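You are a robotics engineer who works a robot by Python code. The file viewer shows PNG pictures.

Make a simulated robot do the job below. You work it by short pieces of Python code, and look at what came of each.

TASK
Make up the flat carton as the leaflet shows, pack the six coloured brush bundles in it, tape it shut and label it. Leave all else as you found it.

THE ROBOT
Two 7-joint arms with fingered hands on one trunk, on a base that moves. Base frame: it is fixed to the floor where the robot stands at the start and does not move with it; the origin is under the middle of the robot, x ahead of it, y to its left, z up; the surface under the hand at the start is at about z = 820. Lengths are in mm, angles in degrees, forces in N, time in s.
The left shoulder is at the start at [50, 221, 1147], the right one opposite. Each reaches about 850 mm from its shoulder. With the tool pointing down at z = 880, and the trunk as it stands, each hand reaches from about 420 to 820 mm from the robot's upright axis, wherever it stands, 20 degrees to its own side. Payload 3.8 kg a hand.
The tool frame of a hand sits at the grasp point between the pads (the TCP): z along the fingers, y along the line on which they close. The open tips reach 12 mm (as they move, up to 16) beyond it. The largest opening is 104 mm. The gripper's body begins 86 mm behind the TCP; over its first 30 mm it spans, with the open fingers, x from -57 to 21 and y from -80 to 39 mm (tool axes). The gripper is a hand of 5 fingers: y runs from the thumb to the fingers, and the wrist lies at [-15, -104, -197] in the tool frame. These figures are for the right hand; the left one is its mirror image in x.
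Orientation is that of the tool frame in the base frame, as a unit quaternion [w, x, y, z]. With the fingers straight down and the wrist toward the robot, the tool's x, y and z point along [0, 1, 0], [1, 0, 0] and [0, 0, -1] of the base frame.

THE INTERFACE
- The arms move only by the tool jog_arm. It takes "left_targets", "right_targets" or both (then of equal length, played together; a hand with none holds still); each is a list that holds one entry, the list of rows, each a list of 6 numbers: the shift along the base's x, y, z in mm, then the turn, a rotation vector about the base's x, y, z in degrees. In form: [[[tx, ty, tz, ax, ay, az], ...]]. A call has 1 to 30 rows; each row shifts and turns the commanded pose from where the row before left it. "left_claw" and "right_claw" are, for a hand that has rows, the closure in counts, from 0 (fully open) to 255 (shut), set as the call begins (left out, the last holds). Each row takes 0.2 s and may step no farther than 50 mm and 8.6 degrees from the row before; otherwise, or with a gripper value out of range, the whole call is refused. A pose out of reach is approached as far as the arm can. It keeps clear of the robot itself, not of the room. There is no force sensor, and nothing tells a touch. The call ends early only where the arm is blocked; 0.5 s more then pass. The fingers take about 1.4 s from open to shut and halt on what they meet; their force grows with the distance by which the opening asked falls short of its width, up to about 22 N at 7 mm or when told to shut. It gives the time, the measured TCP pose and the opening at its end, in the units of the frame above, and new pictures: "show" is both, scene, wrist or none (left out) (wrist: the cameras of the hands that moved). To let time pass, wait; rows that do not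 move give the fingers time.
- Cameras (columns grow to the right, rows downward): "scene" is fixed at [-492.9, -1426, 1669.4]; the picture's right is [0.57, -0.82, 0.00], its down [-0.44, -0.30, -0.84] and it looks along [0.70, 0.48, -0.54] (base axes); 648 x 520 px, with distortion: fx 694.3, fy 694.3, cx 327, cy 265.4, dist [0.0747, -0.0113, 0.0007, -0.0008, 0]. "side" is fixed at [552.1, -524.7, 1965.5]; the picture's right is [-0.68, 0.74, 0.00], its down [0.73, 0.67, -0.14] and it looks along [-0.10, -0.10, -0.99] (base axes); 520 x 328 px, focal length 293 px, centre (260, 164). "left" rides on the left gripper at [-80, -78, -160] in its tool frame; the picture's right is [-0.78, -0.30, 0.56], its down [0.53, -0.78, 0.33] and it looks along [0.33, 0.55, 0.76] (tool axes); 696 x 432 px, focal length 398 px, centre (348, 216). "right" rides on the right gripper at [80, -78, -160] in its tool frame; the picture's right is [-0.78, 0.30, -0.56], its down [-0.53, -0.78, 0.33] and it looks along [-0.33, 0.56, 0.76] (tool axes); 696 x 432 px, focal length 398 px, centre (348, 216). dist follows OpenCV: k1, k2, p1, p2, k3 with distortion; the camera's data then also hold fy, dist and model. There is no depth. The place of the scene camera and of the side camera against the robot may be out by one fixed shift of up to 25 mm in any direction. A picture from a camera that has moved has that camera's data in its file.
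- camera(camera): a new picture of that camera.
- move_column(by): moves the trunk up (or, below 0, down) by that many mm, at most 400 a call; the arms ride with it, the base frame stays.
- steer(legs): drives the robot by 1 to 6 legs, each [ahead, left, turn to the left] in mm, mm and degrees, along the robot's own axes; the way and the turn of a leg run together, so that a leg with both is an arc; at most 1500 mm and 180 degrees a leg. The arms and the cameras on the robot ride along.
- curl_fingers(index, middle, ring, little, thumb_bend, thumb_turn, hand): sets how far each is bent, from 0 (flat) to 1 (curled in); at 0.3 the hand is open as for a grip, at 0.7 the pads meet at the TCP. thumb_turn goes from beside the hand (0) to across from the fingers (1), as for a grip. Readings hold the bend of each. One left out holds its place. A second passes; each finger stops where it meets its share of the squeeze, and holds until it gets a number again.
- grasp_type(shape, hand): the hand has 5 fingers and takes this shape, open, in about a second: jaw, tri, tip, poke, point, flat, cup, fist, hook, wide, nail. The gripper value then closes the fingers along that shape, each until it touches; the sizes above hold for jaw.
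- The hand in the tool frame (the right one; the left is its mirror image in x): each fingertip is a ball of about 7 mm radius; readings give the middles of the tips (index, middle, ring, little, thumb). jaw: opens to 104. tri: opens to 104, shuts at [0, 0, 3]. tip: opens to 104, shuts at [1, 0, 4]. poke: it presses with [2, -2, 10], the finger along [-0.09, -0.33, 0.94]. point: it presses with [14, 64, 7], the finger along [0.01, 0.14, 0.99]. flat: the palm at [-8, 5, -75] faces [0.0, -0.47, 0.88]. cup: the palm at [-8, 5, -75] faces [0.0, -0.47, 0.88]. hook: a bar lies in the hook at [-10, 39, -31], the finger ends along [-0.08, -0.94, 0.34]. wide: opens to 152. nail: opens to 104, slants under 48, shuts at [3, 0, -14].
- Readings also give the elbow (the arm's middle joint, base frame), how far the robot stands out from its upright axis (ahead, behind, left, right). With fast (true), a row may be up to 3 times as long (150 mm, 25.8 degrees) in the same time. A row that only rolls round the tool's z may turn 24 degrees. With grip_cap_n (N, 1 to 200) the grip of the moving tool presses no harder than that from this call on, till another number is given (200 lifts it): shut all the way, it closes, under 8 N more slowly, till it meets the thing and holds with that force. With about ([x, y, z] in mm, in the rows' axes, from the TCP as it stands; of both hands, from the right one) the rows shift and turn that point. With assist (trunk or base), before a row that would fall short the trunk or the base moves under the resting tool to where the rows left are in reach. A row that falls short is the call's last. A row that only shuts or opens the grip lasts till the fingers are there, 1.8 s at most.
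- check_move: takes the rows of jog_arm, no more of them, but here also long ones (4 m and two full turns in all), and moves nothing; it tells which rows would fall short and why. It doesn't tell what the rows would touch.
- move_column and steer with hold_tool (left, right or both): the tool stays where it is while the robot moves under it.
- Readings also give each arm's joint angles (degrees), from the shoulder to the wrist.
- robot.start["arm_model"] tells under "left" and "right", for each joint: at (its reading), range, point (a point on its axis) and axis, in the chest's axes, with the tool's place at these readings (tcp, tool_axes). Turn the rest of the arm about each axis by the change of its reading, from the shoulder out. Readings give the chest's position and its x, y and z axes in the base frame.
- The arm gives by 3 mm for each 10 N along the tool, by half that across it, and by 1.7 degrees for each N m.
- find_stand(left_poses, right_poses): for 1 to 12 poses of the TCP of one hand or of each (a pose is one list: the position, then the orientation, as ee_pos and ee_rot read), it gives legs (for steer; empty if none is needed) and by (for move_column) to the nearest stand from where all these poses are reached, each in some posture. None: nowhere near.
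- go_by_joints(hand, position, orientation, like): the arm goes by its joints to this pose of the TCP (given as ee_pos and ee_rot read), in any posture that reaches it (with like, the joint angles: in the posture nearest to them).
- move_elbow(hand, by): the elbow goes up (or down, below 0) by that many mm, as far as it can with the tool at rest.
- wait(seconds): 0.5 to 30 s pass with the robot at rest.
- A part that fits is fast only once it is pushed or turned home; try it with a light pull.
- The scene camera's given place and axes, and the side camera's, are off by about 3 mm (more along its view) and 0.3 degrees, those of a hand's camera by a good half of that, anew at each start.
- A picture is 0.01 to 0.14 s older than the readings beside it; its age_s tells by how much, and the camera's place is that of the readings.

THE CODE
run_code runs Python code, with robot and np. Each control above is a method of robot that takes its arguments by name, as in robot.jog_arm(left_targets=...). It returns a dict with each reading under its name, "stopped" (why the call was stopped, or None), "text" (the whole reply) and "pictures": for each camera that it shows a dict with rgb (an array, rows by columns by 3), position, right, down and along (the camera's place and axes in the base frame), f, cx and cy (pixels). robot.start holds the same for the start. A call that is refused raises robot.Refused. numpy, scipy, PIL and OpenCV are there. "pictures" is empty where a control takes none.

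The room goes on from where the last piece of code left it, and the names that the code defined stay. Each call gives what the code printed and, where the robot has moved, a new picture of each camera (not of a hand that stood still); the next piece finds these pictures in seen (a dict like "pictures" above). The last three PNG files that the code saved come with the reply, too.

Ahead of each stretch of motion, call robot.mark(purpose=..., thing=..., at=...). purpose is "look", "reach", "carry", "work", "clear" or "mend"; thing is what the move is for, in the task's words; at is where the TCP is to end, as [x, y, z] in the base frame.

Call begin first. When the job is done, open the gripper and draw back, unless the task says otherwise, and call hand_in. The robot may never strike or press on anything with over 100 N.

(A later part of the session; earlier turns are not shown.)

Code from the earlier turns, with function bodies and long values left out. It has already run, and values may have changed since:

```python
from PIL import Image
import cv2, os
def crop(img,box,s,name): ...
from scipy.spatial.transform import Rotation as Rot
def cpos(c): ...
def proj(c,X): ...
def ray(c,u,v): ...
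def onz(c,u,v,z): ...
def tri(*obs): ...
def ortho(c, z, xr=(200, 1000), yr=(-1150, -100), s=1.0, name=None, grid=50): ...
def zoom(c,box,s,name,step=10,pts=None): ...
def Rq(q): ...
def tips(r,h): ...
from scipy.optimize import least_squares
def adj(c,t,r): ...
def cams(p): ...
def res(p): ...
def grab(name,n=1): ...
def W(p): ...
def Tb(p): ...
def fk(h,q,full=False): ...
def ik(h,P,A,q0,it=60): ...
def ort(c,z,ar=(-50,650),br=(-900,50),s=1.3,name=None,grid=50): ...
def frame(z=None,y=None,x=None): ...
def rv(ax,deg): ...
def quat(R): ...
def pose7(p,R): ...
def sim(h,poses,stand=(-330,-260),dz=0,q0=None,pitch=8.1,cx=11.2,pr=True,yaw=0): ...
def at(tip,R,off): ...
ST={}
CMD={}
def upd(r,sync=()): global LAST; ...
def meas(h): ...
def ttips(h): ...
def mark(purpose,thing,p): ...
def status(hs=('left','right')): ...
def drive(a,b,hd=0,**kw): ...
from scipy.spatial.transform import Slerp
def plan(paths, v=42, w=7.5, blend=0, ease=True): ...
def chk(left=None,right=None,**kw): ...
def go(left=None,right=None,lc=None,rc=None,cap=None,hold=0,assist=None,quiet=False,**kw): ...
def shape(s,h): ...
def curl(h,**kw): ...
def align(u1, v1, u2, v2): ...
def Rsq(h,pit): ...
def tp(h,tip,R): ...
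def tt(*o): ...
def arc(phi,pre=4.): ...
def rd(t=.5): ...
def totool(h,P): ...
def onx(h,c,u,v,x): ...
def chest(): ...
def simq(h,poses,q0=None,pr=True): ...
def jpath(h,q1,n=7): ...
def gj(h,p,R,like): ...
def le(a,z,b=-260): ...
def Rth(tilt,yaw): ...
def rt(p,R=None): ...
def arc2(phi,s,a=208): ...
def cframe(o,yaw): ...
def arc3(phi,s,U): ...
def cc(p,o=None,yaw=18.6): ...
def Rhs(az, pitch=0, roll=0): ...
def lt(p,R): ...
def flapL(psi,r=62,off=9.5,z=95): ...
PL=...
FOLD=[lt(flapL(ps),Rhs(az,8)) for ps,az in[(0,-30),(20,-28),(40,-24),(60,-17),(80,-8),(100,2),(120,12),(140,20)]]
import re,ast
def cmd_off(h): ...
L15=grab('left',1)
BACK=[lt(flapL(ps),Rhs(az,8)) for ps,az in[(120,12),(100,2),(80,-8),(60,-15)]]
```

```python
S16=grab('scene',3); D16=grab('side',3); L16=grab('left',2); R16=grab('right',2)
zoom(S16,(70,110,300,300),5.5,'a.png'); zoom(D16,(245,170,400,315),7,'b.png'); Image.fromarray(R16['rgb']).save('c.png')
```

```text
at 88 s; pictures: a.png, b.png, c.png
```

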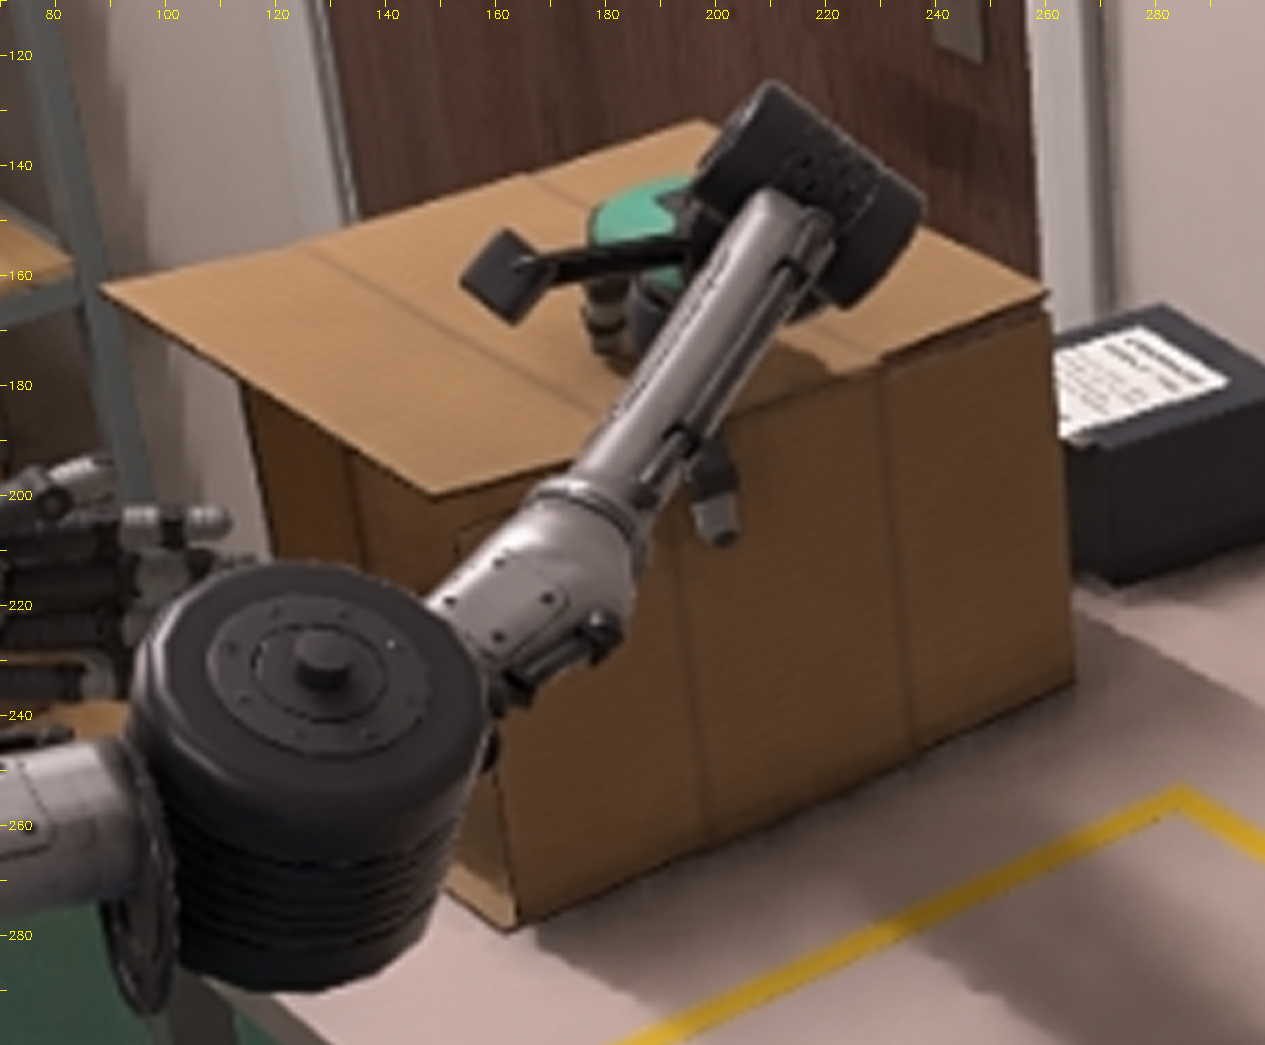

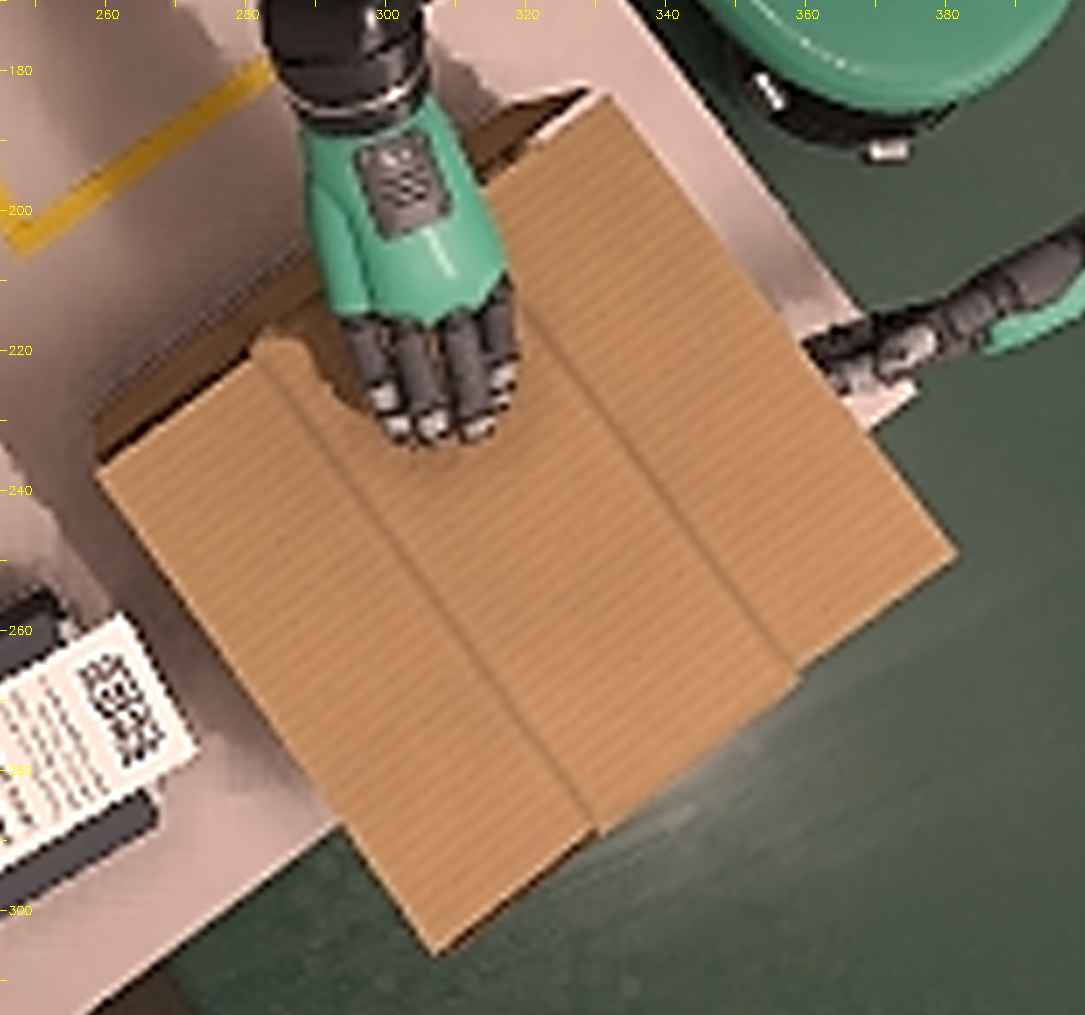

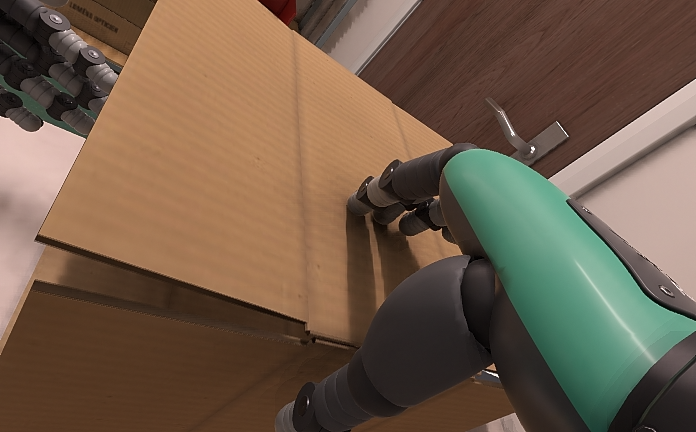

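```python
# carton model. body frame: origin at centre; axes U (tube axis, from end 0 to end 1), Ld (long dir), Wd (short dir)
DIM=dict(L=259.,W=181.,H=112.,F=90.)
def carton(par,D=None):
    D=D or DIM; L,Wd,H,F=D['L'],D['W'],D['H'],D['F']
    f=np.radians(par.get('phi',90)); eU=np.array([1.,0,0]); eL=np.array([0,-1.,0]); eW=np.array([0,-np.cos(f),np.sin(f)])
    cO=-(L*eL+Wd*eW)/2; cs={'O':cO,'B':cO+L*eL,'R':cO+L*eL+Wd*eW,'T':cO+Wd*eW}
    P={}; Q=[]
    for pn,(c1,c2) in dict(bot=('O','B'),rgt=('B','R'),top=('R','T'),lft=('T','O')).items():
        p1,p2=cs[c1],cs[c2]; t=(p2-p1)/np.linalg.norm(p2-p1); n=np.cross(eU,t); n*=-np.sign(n@(p1+p2))  # inward
        h=H/2-(0 if pn in('bot','top') else 4)
        Q.append([p1-h*eU,p2-h*eU,p2+h*eU,p1+h*eU])
        for e,s in((0,-1),(1,1)):
            a=np.radians(par.get(pn+str(e),0)); d=s*eU*np.cos(a)+n*np.sin(a)
            q=[p1+3*t+s*h*eU,p2-3*t+s*h*eU]; q+=[q[1]+F*d,q[0]+F*d]; Q.append(q)
            P[f'{pn}{e}{c1}c']=q[0];P[f'{pn}{e}{c2}c']=q[1];P[f'{pn}{e}{c2}']=q[2];P[f'{pn}{e}{c1}']=q[3]
    R=rv('z',par.get('yaw',0))*rv('b',par.get('pitch',0))*rv('a',par.get('roll',0)); c=np.array([par['a'],par['b'],par['z']])
    return {k:c+R.apply(v) for k,v in P.items()},[c+R.apply(np.array(q)) for q in Q]
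def fitc(par,free,obs,dims=()):
    def mk(x):
        p=dict(par); p.update(zip(free,x)); D=dict(DIM); D.update(zip(dims,x[len(free):])); return p,D
    x0=np.array([par.get(k,90 if k=='phi' else 0) for k in free]+[DIM[k] for k in dims],float)
    def res(x):
        P,_=carton(*mk(x)); r=[]
        for n,c,u,v in obs:
            X=W(P[n]); r+=list((proj(c,X)-[u,v])*np.linalg.norm(X-cpos(c))/c['f'])
        return np.r_[r,(x-x0)*.02]
    s=least_squares(res,x0,loss='soft_l1',f_scale=3); p,D=mk(s.x)
    print({k:round(float(p[k]),1) for k in free},{k:round(D[k],1) for k in dims},'res',np.round(np.linalg.norm(s.fun[:2*len(obs)].reshape(-1,2),axis=1)).tolist())
    return p
def over(c,par,box=None,s=2,name='a.png'):
    box=box or (0,0,c['rgb'].shape[1],c['rgb'].shape[0]); im=zoom(c,box,s,None,step=20)
    for q in carton(par)[1]:
        X=W(np.array(q))
        if ((X-cpos(c))@c['along']).min()<20: continue
        cv2.polylines(im,[((proj(c,X)-box[:2])*s).astype(np.int32)],True,(0,255,255),1,cv2.LINE_AA)
    Image.fromarray(im).save(name)
obs=[('top0T',S16,88,162),('top0R',S16,148.5,200),('top1T',S16,197.5,132),('top1R',S16,260.5,163.3),('rgt1B',S16,265.3,234),('rgt0B',S16,164,278),('top0Tc',S16,124,154),('top1Tc',S16,166,141.7),
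('top0T',D16,381.7,248.7),('top0R',D16,331.3,183),('top1T',D16,307,306.5),('top1R',D16,258.5,237.3),('top0Tc',D16,358.5,266.3),('top1Tc',D16,330,288.5),('rgt0R',D16,329,182.5),
('top0R',R16,36,238),('top0Rc',R16,306,322),('rgt0R',R16,34,280),
('bot0O',L16,76,143),('bot0B',L16,349,324),('rgt0B',L16,356,321),('rgt0R',L16,535,237),('top0R',L16,551,224),('lft0Oc',L16,136,80),('lft0O',L16,193,153)]
PAR=fitc(dict(a=230,b=-125,z=92,lft0=50),['a','b','z','yaw','phi','top0','lft0','rgt0','top1','rgt1','bot0'],obs[:-1],dims=('L','W','H','F'))
over(L16,PAR); over(S16,PAR,(70,110,300,300),5,'b.png'); print(ttips('left'))
```

```text
{'a': 231.7, 'b': -112.9, 'z': 92.7, 'yaw': 0.9, 'phi': 91.1, 'top0': -5.1, 'lft0': 50.0, 'rgt0': -1.7, 'top1': -0.8, 'rgt1': 0.1, 'bot0': 0.3} {'L': np.float64(261.1), 'W': np.float64(185.0), 'H': np.float64(113.9), 'F': np.float64(89.6)} res [2.0, 1.0, 2.0, 2.0, 0.0, 3.0, 2.0, 1.0, 2.0, 2.0, 1.0, 1.0, 1.0, 1.0, 1.0, 1.0, 1.0, 1.0, 1.0, 1.0, 2.0, 4.0, 3.0, 6.0]
[[ 78.8 -63.4 119.1]
 [ 87.5 -65.   95.1]
 [ 76.  -62.8  74.5]
 [ 45.8 -62.2  57. ]
 [ 39.2 -59.3 152.9]]
at 88 s; pictures: a.png, b.png
```

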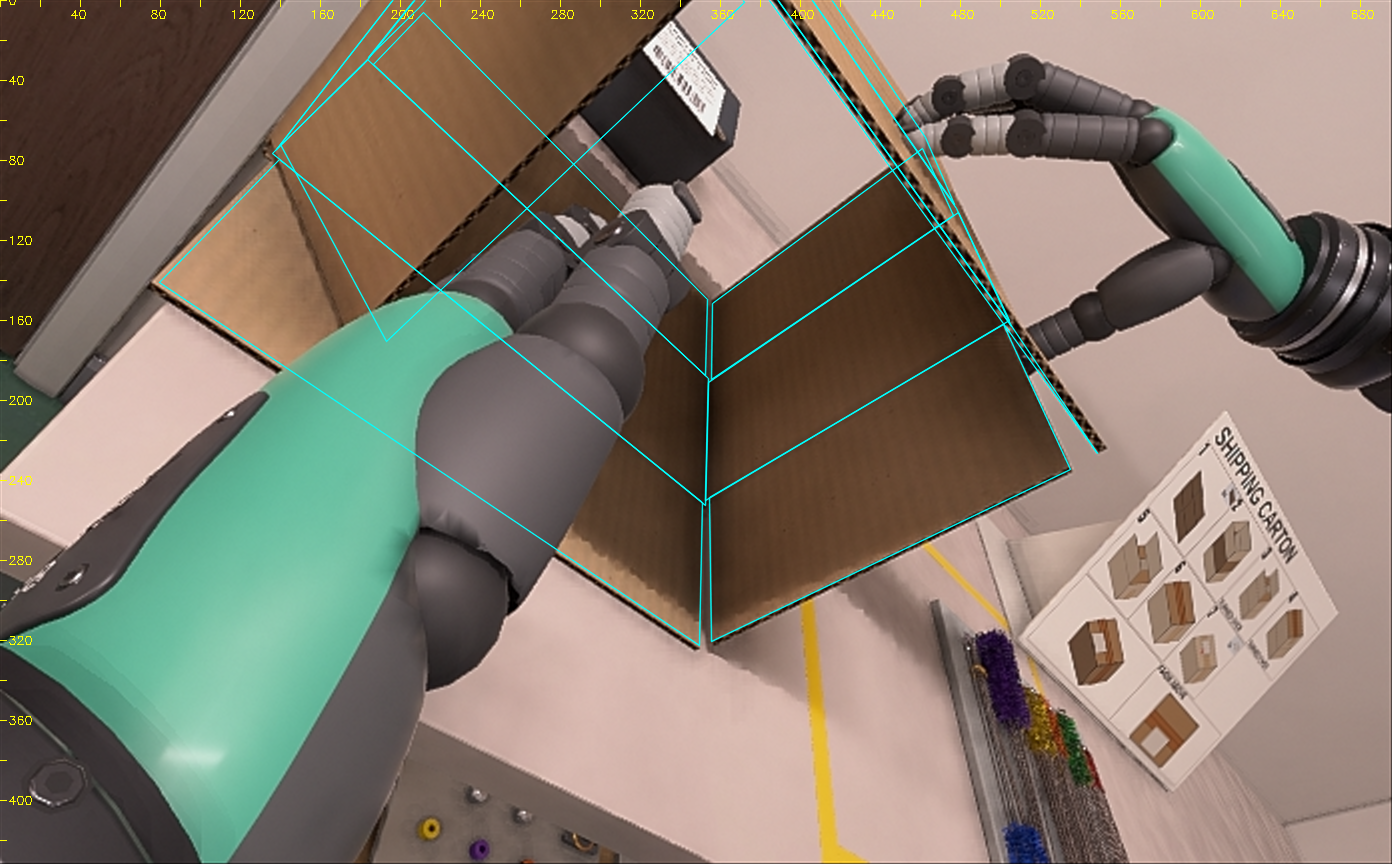

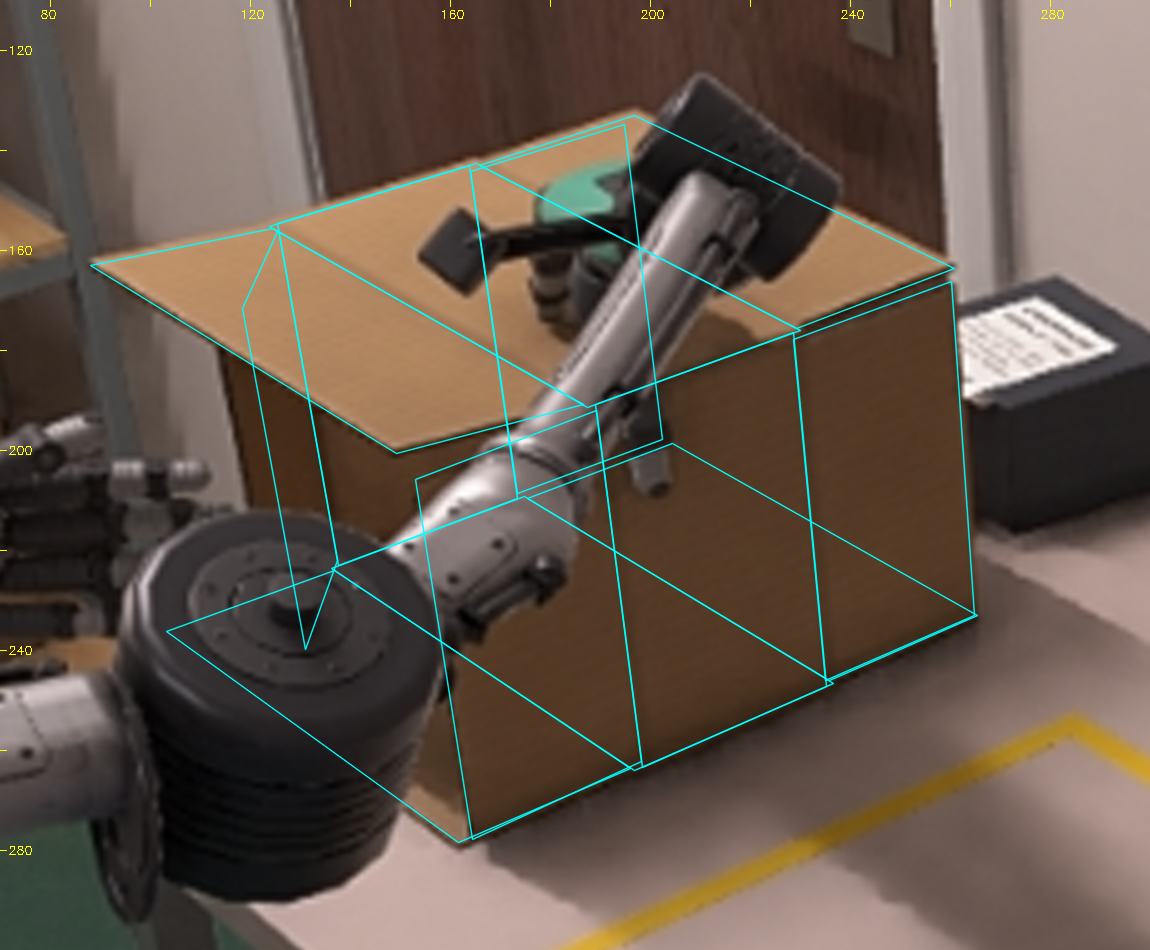

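```python
DIM.update(L=261.,W=185.,H=114.,F=89.5)
CF=cframe(carton(PAR)[0]['lft0Oc']*[1,1,0],PAR['yaw'])
def flapR(psi,r=64,off=9.5,z=92):
    f=np.radians(psi); return CF(-r*np.cos(f)-off*np.sin(f),260-r*np.sin(f)+off*np.cos(f),z)
print(flapR(0),flapR(90),flapR(150))
PL=[lt([68,-120,94],Rhs(0,6)),lt([62,-235,92],Rhs(25,4)),lt([72,-272,92],Rhs(35,4)),lt(flapR(0,off=20),Rhs(38,4))]
FOLD=[lt(flapR(ps),Rhs(az,4)) for ps,az in[(0,38),(20,37),(40,32),(60,25),(80,16),(100,8),(120,0),(140,-8),(155,-14)]]
simq('left',PL+FOLD[::2]); chk(left=PL+FOLD,blend=.4)
```

```text
[ 116.8 -255.4   92. ] [ 170.2 -181.1   92. ] [ 230.7 -203.9   92. ]
l [  -4. -200.  113.] q [-20  12 -15 136  -7 -22 102] err 0 0 elb [-511.    5.   59.] wr [-206. -105.  119.]
l [  30. -338.  108.] q [ -9 -17 -41 107  85  44 -22] err 0 0 elb [-462. -153.   59.] wr [-193. -337.  107.]
l [  59. -379.  108.] q [ 20 -13 -58  87 100  80 -14] err 0 0 elb [-327. -137.   57.] wr [-162. -417.  107.]
l [ 109. -373.  108.] q [ 30 -15 -56  77 106  81 -10] err 0 0 elb [-285. -146.   76.] wr [-109. -423.  107.]
l [ 109. -363.  108.] q [ 29 -13 -56  79 106  81 -11] err 0 0 elb [-286. -137.   72.] wr [-109. -412.  107.]
l [ 106. -318.  108.] q [ 23  -2 -52  94 110  72 -16] err 0 0 elb [-309.  -84.   50.] wr [-116. -345.  107.]
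l [ 112. -281.  108.] q [ 18  11 -44 107 124  51 -23] err 0 0 elb [-333.  -12.   44.] wr [-109. -245.  107.]
l [ 131. -264.  108.] q [ 32  32 -53 108 142  39 -13] err 0 0 elb [-280.   86.   96.] wr [ -71. -169.  107.]
l [ 145. -269.  108.] q [ 58  43 -78 101 137  28  16] err 0 0 elb [-220.  130.  181.] wr [ -29. -127.  107.]
17 rows: left hand would fall short: row 7 (row 7: the arm would meet the robot's body; short by 29.0 mm and 6.0 degrees; another posture of the arm reaches the last pose; with assist the robot looks for a place from which the rows are in reach)
left fingertips at the last pose, as now bent (base frame): [[491.0, -389.0, 936.0], [500.0, -392.0, 912.0], [490.0, -388.0, 891.0], [463.0, -383.0, 870.0], [450.0, -375.0, 967.0]]
at 90 s; pictures: scene, side
```

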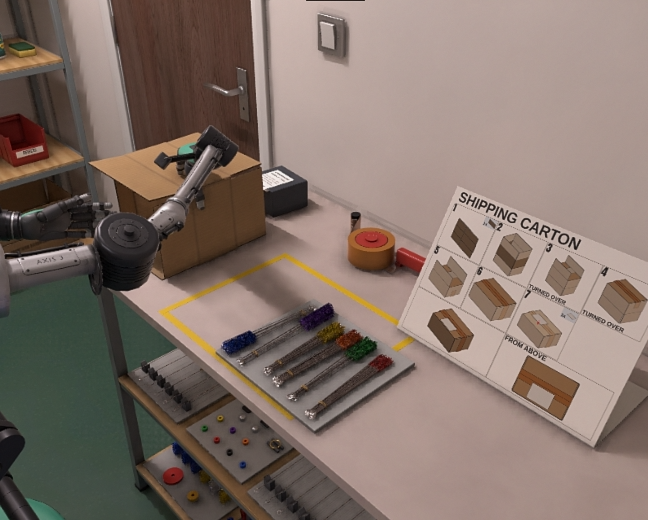

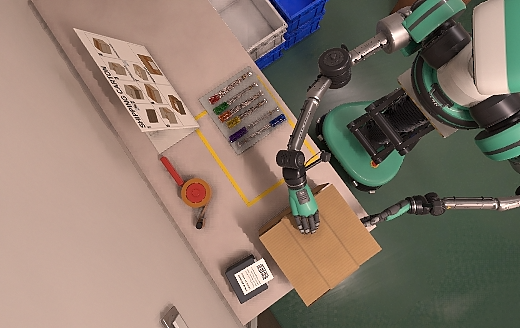

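```python
PL=[lt([70,-120,94],Rhs(-8,6)),lt([66,-235,92],Rhs(10,4)),lt([76,-270,92],Rhs(18,4)),lt(flapR(0,r=66,off=20),Rhs(22,4))]
FOLD=[lt(flapR(ps,r=66),Rhs(az,4)) for ps,az in[(0,23),(20,23),(40,22),(60,19),(80,14),(100,8),(120,0),(140,-8),(155,-14)]]
chk(left=PL+FOLD,blend=.4)
```

```text
15 rows: every row is in reach
left fingertips at the last pose, as now bent (base frame): [[493.0, -388.0, 936.0], [502.0, -392.0, 912.0], [492.0, -387.0, 891.0], [465.0, -383.0, 871.0], [452.0, -375.0, 967.0]]
at 92 s; pictures: scene, side
```

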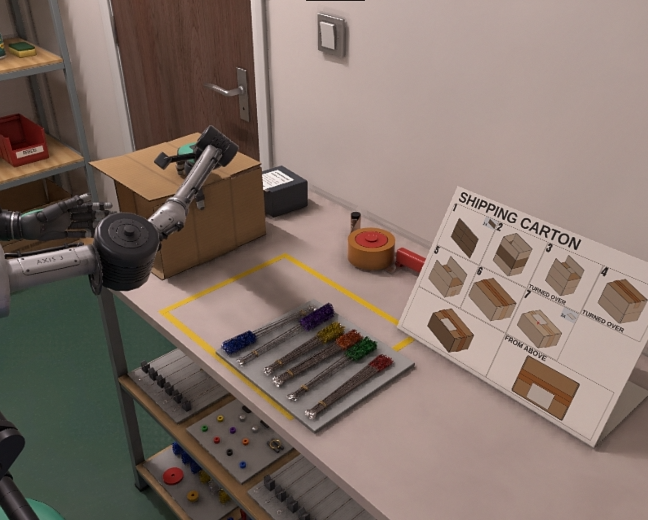

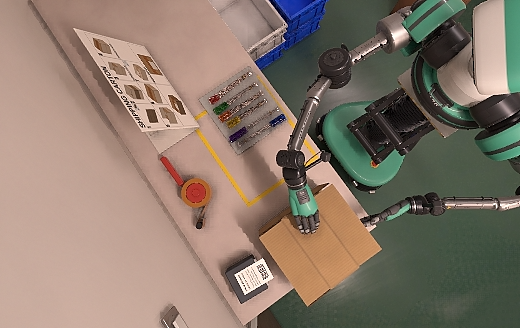

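```python
pr=(CMD['right'][0]+[0,0,-3],CMD['right'][1])
mark('reach','right short flap',PL[-1][0])
go(PL,[pr]*4,blend=.4,v=38,quiet=True)
mark('work','right short flap',FOLD[-1][0])
go(left=FOLD,blend=.3,v=22)
print(ttips('left')); status(['right'])
```

```text
left p [ 146.1 -266.2  110. ] dev [-0.4  1.4  1.9] [0.3 0.  0.6] w 0.0 q [ 32  32 -45 102 -17 -17 147] elb [-274.   88.   96.]
[[ 224.6 -205.3  117.5]
 [ 236.4 -198.7   95.8]
 [ 224.2 -205.    73.1]
 [ 195.9 -206.2   54.2]
 [ 182.5 -201.7  149. ]]
right p [ 204.2 -210.6  177.3] dev [-0.1  1.6 12.8] [ 1.9 -0.8 -0.4] w 95.2 q [ 86  12 -64  50 106 -59 -51] elb [-112. -526.  281.]
at 98 s; pictures: scene, left, side
```

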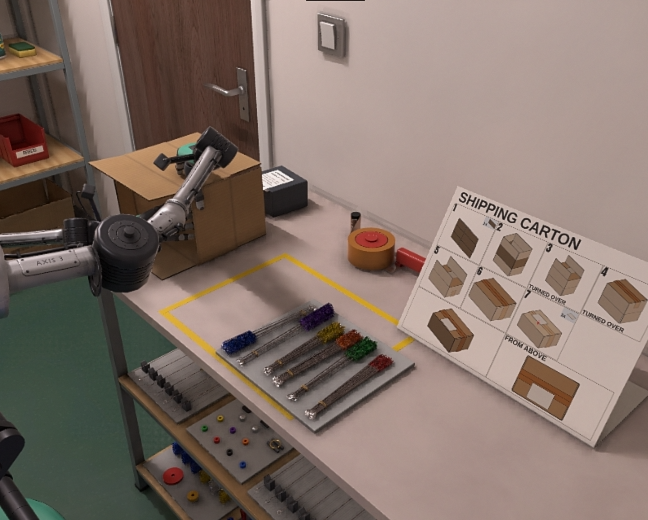

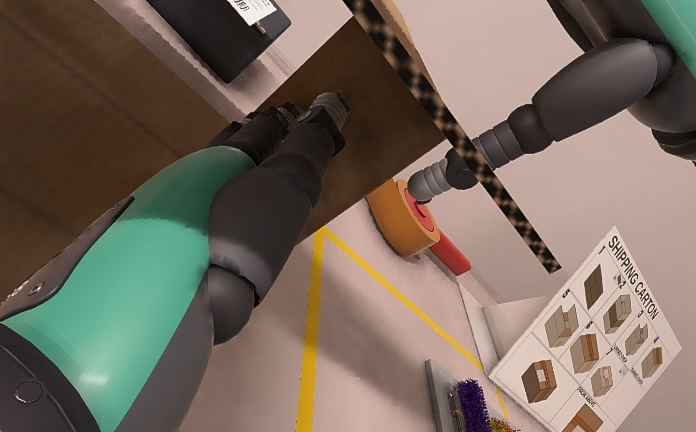

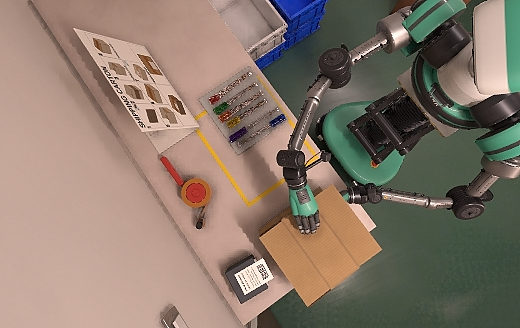

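```python
BACK=[lt(flapR(ps,r=66),Rhs(az,4)) for ps,az in[(135,-10),(110,-6),(85,-5)]]+[lt([120,-175,92],Rhs(-5,4))]
mark('clear','right short flap',BACK[-1][0])
go(left=BACK,blend=.3,v=28)
L17=grab('left',2); S17=grab('scene',2)
P2=dict(PAR,lft0=42,rgt0=90); over(L17,P2); over(S17,P2,(70,110,300,300),5,'b.png')
```

```text
left p [  40.7 -248.6  108. ] dev [-0.4 -0.3 -0.1] [ 0.1 -0.1 -0.1] w 95.8 q [  5  31 -35 124 -35 -29 148] elb [-389.   92.   64.]
at 101 s; pictures: scene, left, side, a.png, b.png
```

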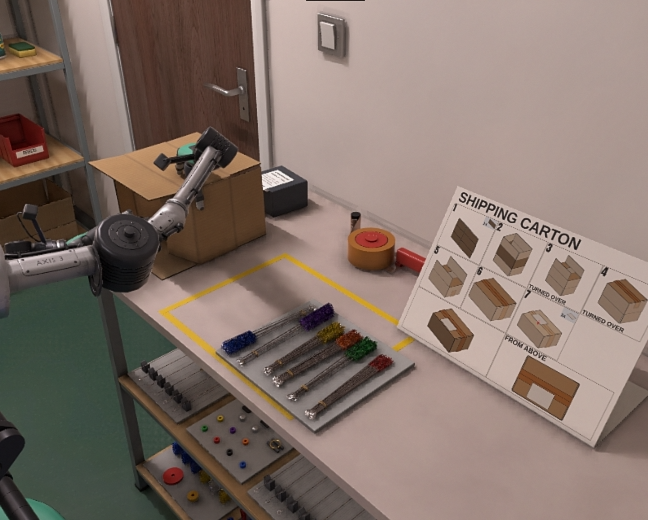

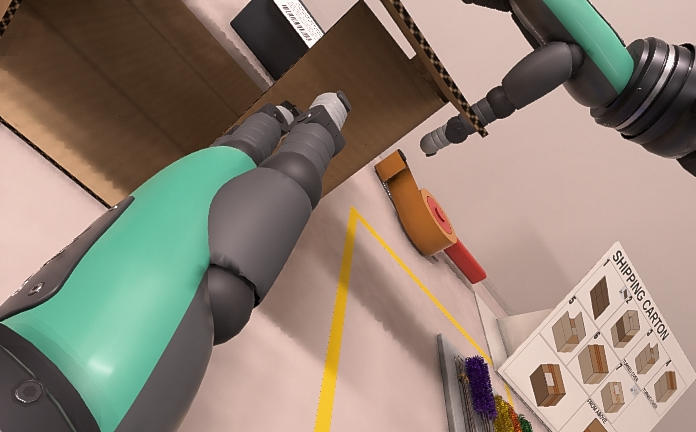

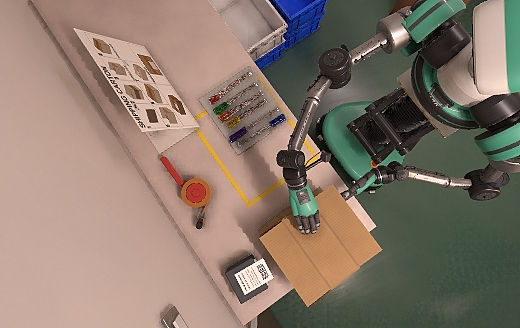

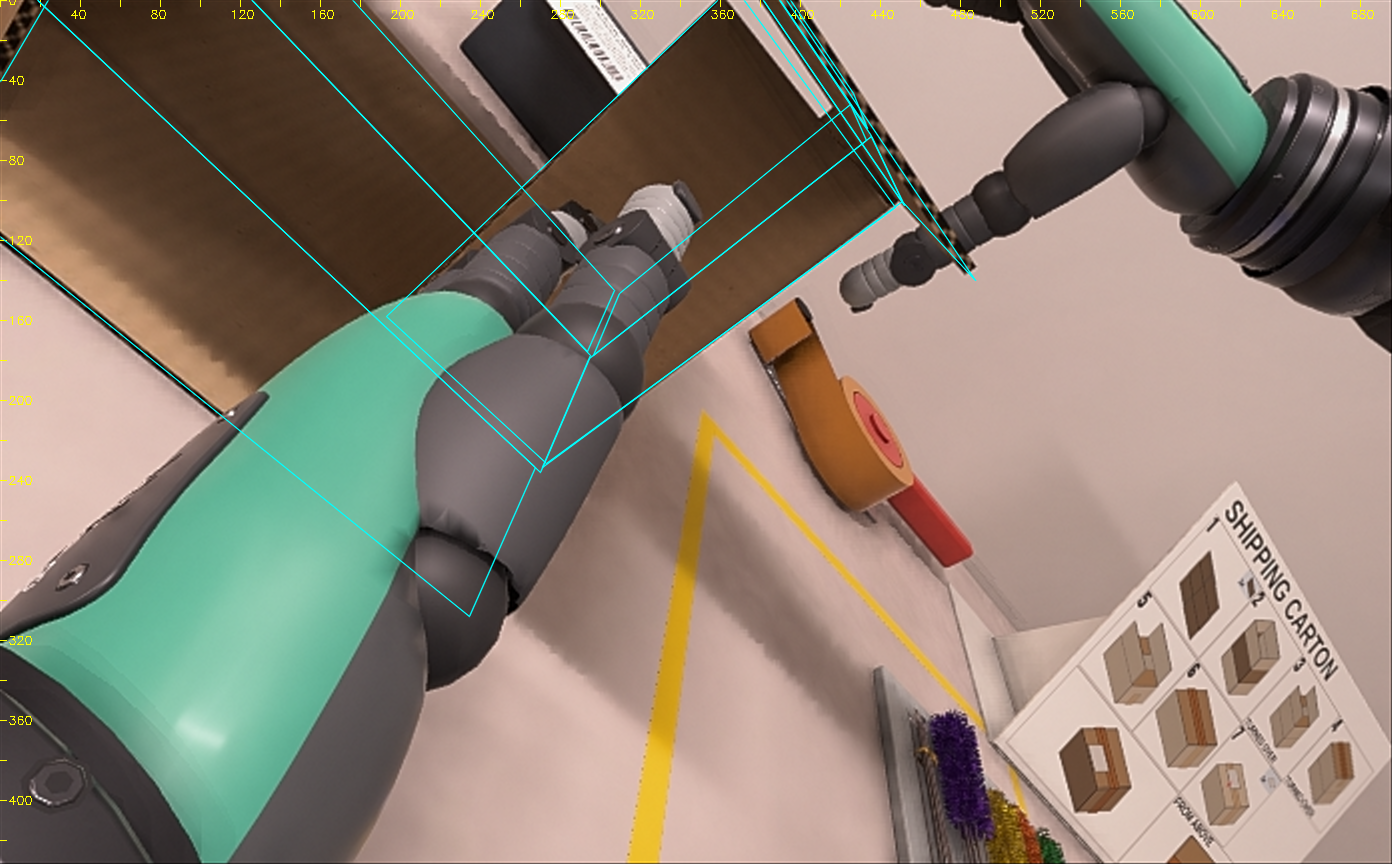

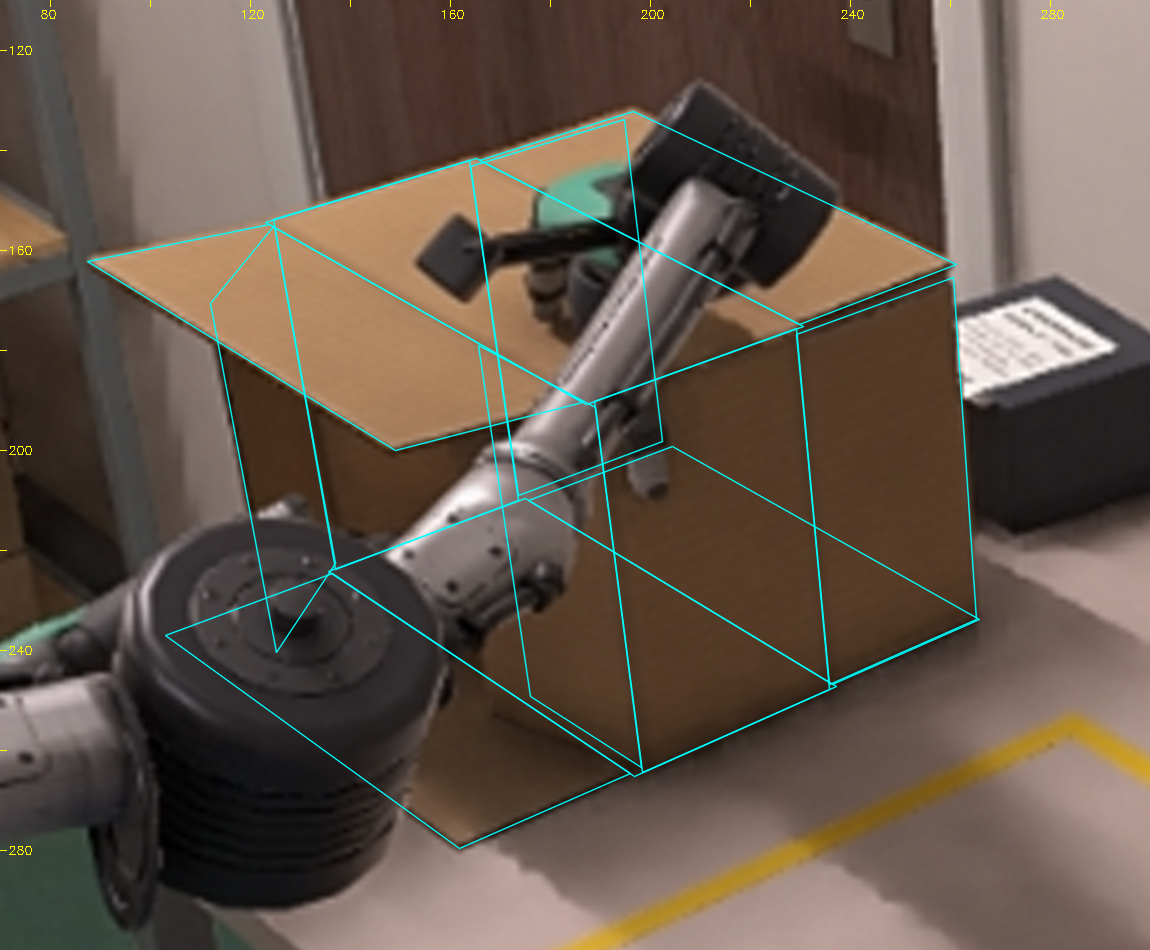

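```python
pr=(CMD['right'][0]+[0,-14,24],CMD['right'][1])
mark('clear','carton',pr[0])
go([lt([85,-130,94],Rhs(-14,4)),lt([62,-40,96],Rhs(-28,4))],[(CMD['right'][0]+[0,-2,17],CMD['right'][1]),pr],blend=.3,v=30)
S18=grab('scene',2); D18=grab('side',2)
P2=dict(PAR,lft0=42,rgt0=82); over(S18,P2,(70,110,300,300),5,'a.png'); over(D18,P2,(245,170,400,315),7,'b.png')
```

```text
left p [-36.9 -77.8 111.8] dev [ 2.4 -1.2 -0.3] [0.1 0.2 0.1] w 95.8 q [-34  62  11 124 -10  21 152] elb [-467.  213.  209.]
right p [ 204.6 -226.6  188. ] dev [ 0.4 -0.4 -0.5] [ 0.1  0.  -0. ] w 97.6 q [ 88  14 -64  51 106 -62 -50] elb [-113. -536.  291.]
at 105 s; pictures: scene, right, left, side, a.png, b.png
```

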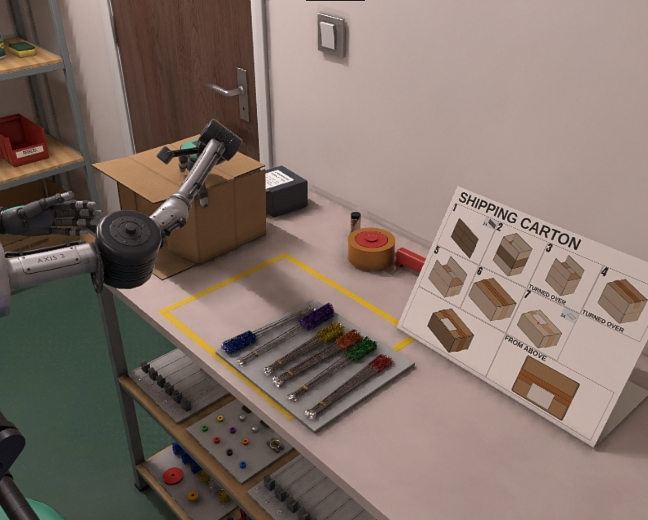

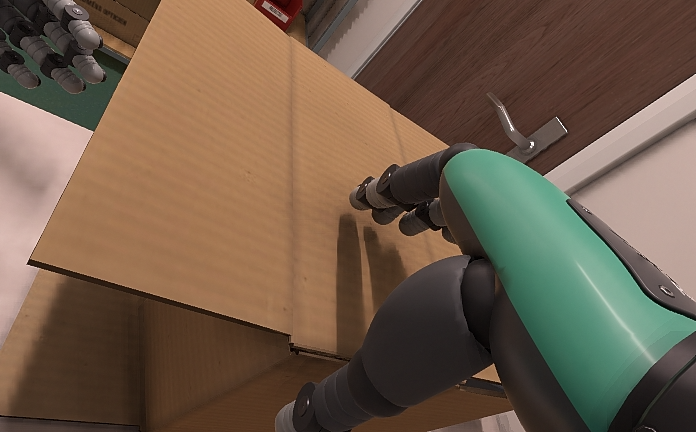

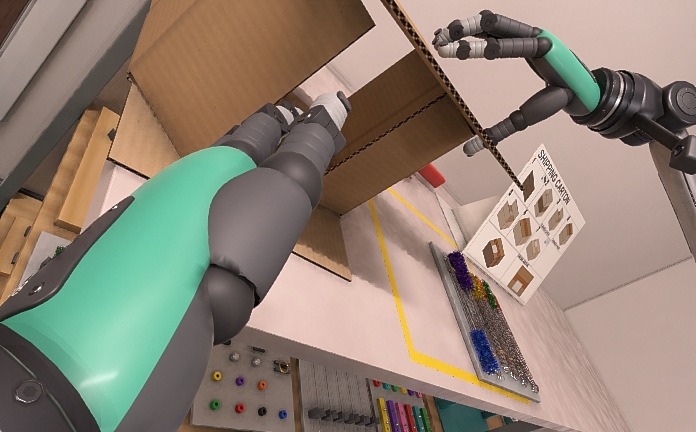

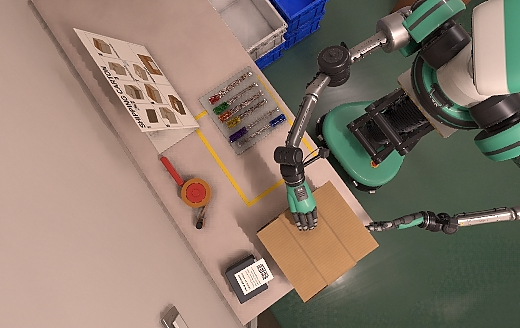

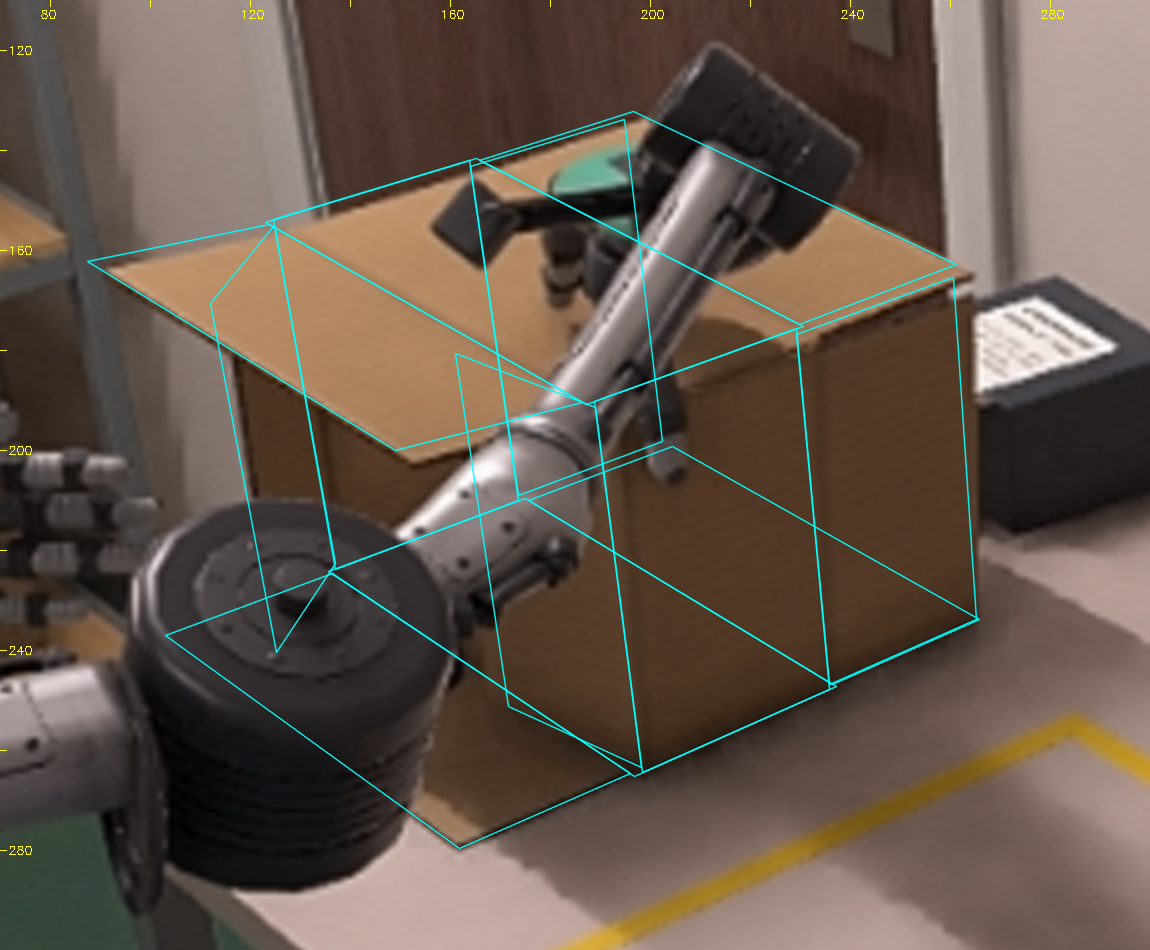

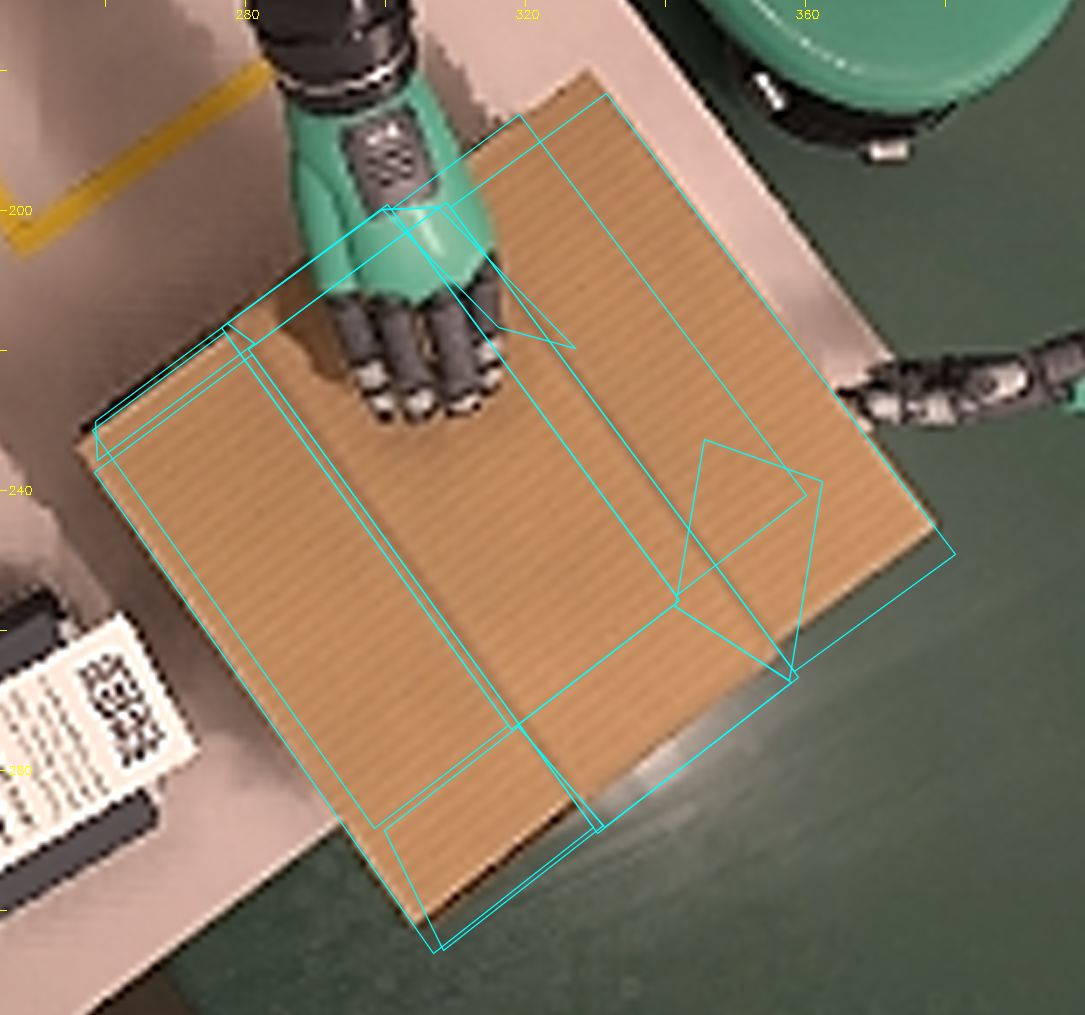

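```python
def Rcl(h,el):
    # z horizontal inward, y at elevation el from forward
    z=[0,1,0] if h=='right' else [0,-1,0]
    return frame(z=z,y=[np.cos(np.radians(el)),0,np.sin(np.radians(el))])
def clamp(c,yaw,elL,elR,half):
    Rz=rv('z',yaw); c=np.array(c,float); o={}
    for h,s,el in(('left',1,elL),('right',-1,elR)):
        R=Rz*Rcl(h,el); o[h]=(c+Rz.apply([0,s*half,0])+R.apply([-6*s,0,0]),R)
    return o
C0_=np.array([231.7,-120,92.5])
path=[(C0_,0.9,0),(C0_+[-3,-5,45],0.8,3),([220,-150,180],.6,22),([210,-205,192],.3,52),([202,-255,180],0,80),([200,-265,160],0,90),([200,-265,146],0,90)]
CL=[clamp(c,y,25-t,-20-t,137.5) for c,y,t in path]
for stand in[(-375,-240),(-350,-230)]:
    print(stand)
    sim('left',[x['left'] for x in CL[::2]],stand=stand,q0=ST['left_joint angles'])
    sim('right',[x['right'] for x in CL[::2]],stand=stand,q0=ST['right_joint angles'])
```

```text
(-375, -240)
l [227.  17.  98.] q [ 47  44 -47  49  -2  67 130] err 0 0 elb [-166.  168.  165.] wr [136. 213.  40.]
l [218. -13. 186.] q [ 77  67 -89  82  21  42 145] err 0 0 elb [-192.  239.  277.] wr [113. 184. 166.]
l [ 207. -118.  183.] q [ 144   41 -147  100   44   36  172] err 173 37 elb [-145.  160.  474.] wr [118.   6. 349.]
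l [ 205. -128.  149.] q [ 141   36 -147   99   47   39  172] err 199 45 elb [-127.  139.  475.] wr [123. -19. 331.]
r [ 236. -257.   98.] q [ 41  30 -38  83 102 -32  44] err 0 0 elb [-164. -592.  119.] wr [ 136. -456.  120.]
r [ 225. -287.  184.] q [ 52  41 -40  92  93 -48  86] err 0 0 elb [-145. -636.  175.] wr [ 140. -486.  243.]
r [ 208. -392.  179.] q [ 70  42 -48  66 115 -92 115] err 0 0 elb [-111. -640.  236.] wr [ 211. -590.  284.]
r [ 206. -402.  144.] q [ 71  39 -52  56 117 -97 115] err 0 0 elb [-101. -627.  234.] wr [ 227. -600.  247.]
(-350, -230)
l [227.  17.  98.] q [ 41  49 -46  60   2  62 127] err 0 0 elb [-169.  198.  164.] wr [136. 213.  40.]
l [218. -13. 186.] q [ 73  71 -85  90  21  39 143] err 0 0 elb [-188.  258.  277.] wr [113. 184. 166.]
l [ 207. -118.  183.] q [ 147   44 -147  108   43   32  172] err 179 37 elb [-136.  182.  478.] wr [114.   7. 355.]
l [ 205. -128.  149.] q [ 144   38 -147  106   47   36  172] err 202 44 elb [-115.  160.  482.] wr [121. -18. 336.]
r [ 236. -257.   98.] q [ 37  35 -38  90 102 -30  46] err 0 0 elb [-158. -604.  120.] wr [ 136. -456.  120.]
r [ 225. -287.  184.] q [ 49  46 -39  99  94 -46  88] err 0 0 elb [-140. -647.  177.] wr [ 140. -486.  243.]
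r [ 208. -392.  179.] q [ 66  47 -46  74 117 -90 117] err 0 0 elb [-108. -652.  232.] wr [ 211. -590.  284.]
r [ 206. -402.  144.] q [ 67  45 -51  66 120 -95 118] err 0 0 elb [ -99. -642.  229.] wr [ 227. -600.  247.]
at 105 s; pictures: none, as the robot has not moved
```

```python
CL=[clamp(c,y,0-t,-20-t,137.5) for c,y,t in path]
sh=np.array([90,35,0])
preL=(CL[0]['left'][0]+[0,85,5]-sh,CL[0]['left'][1]); preR=(CL[0]['right'][0]+[0,-35,5]-sh,CL[0]['right'][1])
print(preL[0],preR[0])
p0,Rl0=CMD['left']
for v1,v2 in[(([-35,-40,115],Rhs(-8,8)),([10,50,115],Rhs(-20,35))),(([-35,-20,115],Rhs(0,20)),([30,60,115],Rhs(-30,35)))]:
    PL=[v1,v2,preL]
    simq('left',PL)
    chk(left=PL+[(preL[0]+[0,-100,60],Rcl('left',-45)),(preL[0]+[0,-200,60],Rcl('left',-90))],blend=.8)
m2=Slerp([0,1],Rot.concatenate([CMD['right'][1],preR[1]]))
PR=[(CMD['right'][0]+[-10,-45,25],m2(.15)),([160,-335,170],m2(.6)),preR]
chk(right=PR,blend=.8)
for t in np.linspace(0,1,6):
    rows,poses=plan({'right':PR},blend=.8); p,R=poses['right'][int(t*(len(poses['right'])-1))]; print((p+R.apply(np.array([[6,57,3],[-28,59,0],[0,-59,2],[80,-78,-160]]))).round().tolist())
```

```text
[139.5  67.5 103.5] [ 145.9 -327.5  103.1]
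l [-35 -40 115] q [-47  52  22 135  32   2 108] err 0 0 elb [-523.  190.  205.] wr [-222.   82.  128.]
l [ 10  50 115] q [-66  51  92 138 -25  15 172] err 295 65 elb [-553.  199.  283.] wr [-239.  174.  379.]
l [140.  67. 104.] q [-66 137   8  56  79  83 130] err 91 9 elb [-182.  149.  357.] wr [ 57. 263. 161.]
25 rows: left hand would fall short: row 5, 6, 7, 19, 20, 21, 22, 23, 24, 25 (row 5: joint 1 at its end (1 is at the shoulder); short by 5.0 mm and 2.0 degrees; another posture of the arm reaches the last pose; with assist the robot looks for a place from which the rows are in reach)
left fingertips at the last pose, as now bent (base frame): [[441.0, -274.0, 887.0], [418.0, -276.0, 877.0], [397.0, -266.0, 885.0], [379.0, -253.0, 910.0], [474.0, -259.0, 926.0]]
l [-35 -20 115] q [-41  36  26 142  50 -26  89] err 0 0 elb [-553.  136.  155.] wr [-230.   75.  170.]
l [ 30  60 115] q [ -4  59  18 101 106 -62  45] err 0 0 elb [-400.  209.  182.] wr [-73. 229. 219.]
l [140.  67. 104.] q [ 37  28  16  53 106 -81   0] err 0 0 elb [-252.   99.  118.] wr [ 32. 263.  88.]
27 rows: every row is in reach
left fingertips at the last pose, as now bent (base frame): [[440.0, -275.0, 887.0], [417.0, -276.0, 877.0], [397.0, -267.0, 885.0], [378.0, -254.0, 910.0], [473.0, -260.0, 926.0]]
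17 rows: every row is in reach
right fingertips at the last pose, as now bent (base frame): [[444.0, -496.0, 910.0], [440.0, -495.0, 893.0], [434.0, -497.0, 877.0], [423.0, -515.0, 864.0], [334.0, -475.0, 944.0]]
[[212.0, -181.0, 209.0], [245.0, -190.0, 212.0], [186.0, -288.0, 173.0], [95.0, -335.0, 323.0]]
[[214.0, -234.0, 227.0], [244.0, -248.0, 218.0], [157.0, -325.0, 184.0], [100.0, -387.0, 345.0]]
[[213.0, -270.0, 208.0], [236.0, -286.0, 189.0], [130.0, -340.0, 169.0], [104.0, -425.0, 328.0]]
[[210.0, -306.0, 183.0], [224.0, -321.0, 156.0], [107.0, -353.0, 159.0], [105.0, -463.0, 303.0]]
[[209.0, -317.0, 142.0], [212.0, -328.0, 110.0], [95.0, -341.0, 142.0], [107.0, -477.0, 261.0]]
[[201.0, -324.0, 89.0], [192.0, -327.0, 57.0], [90.0, -326.0, 123.0], [102.0, -488.0, 205.0]]
at 107 s; pictures: scene, side
```

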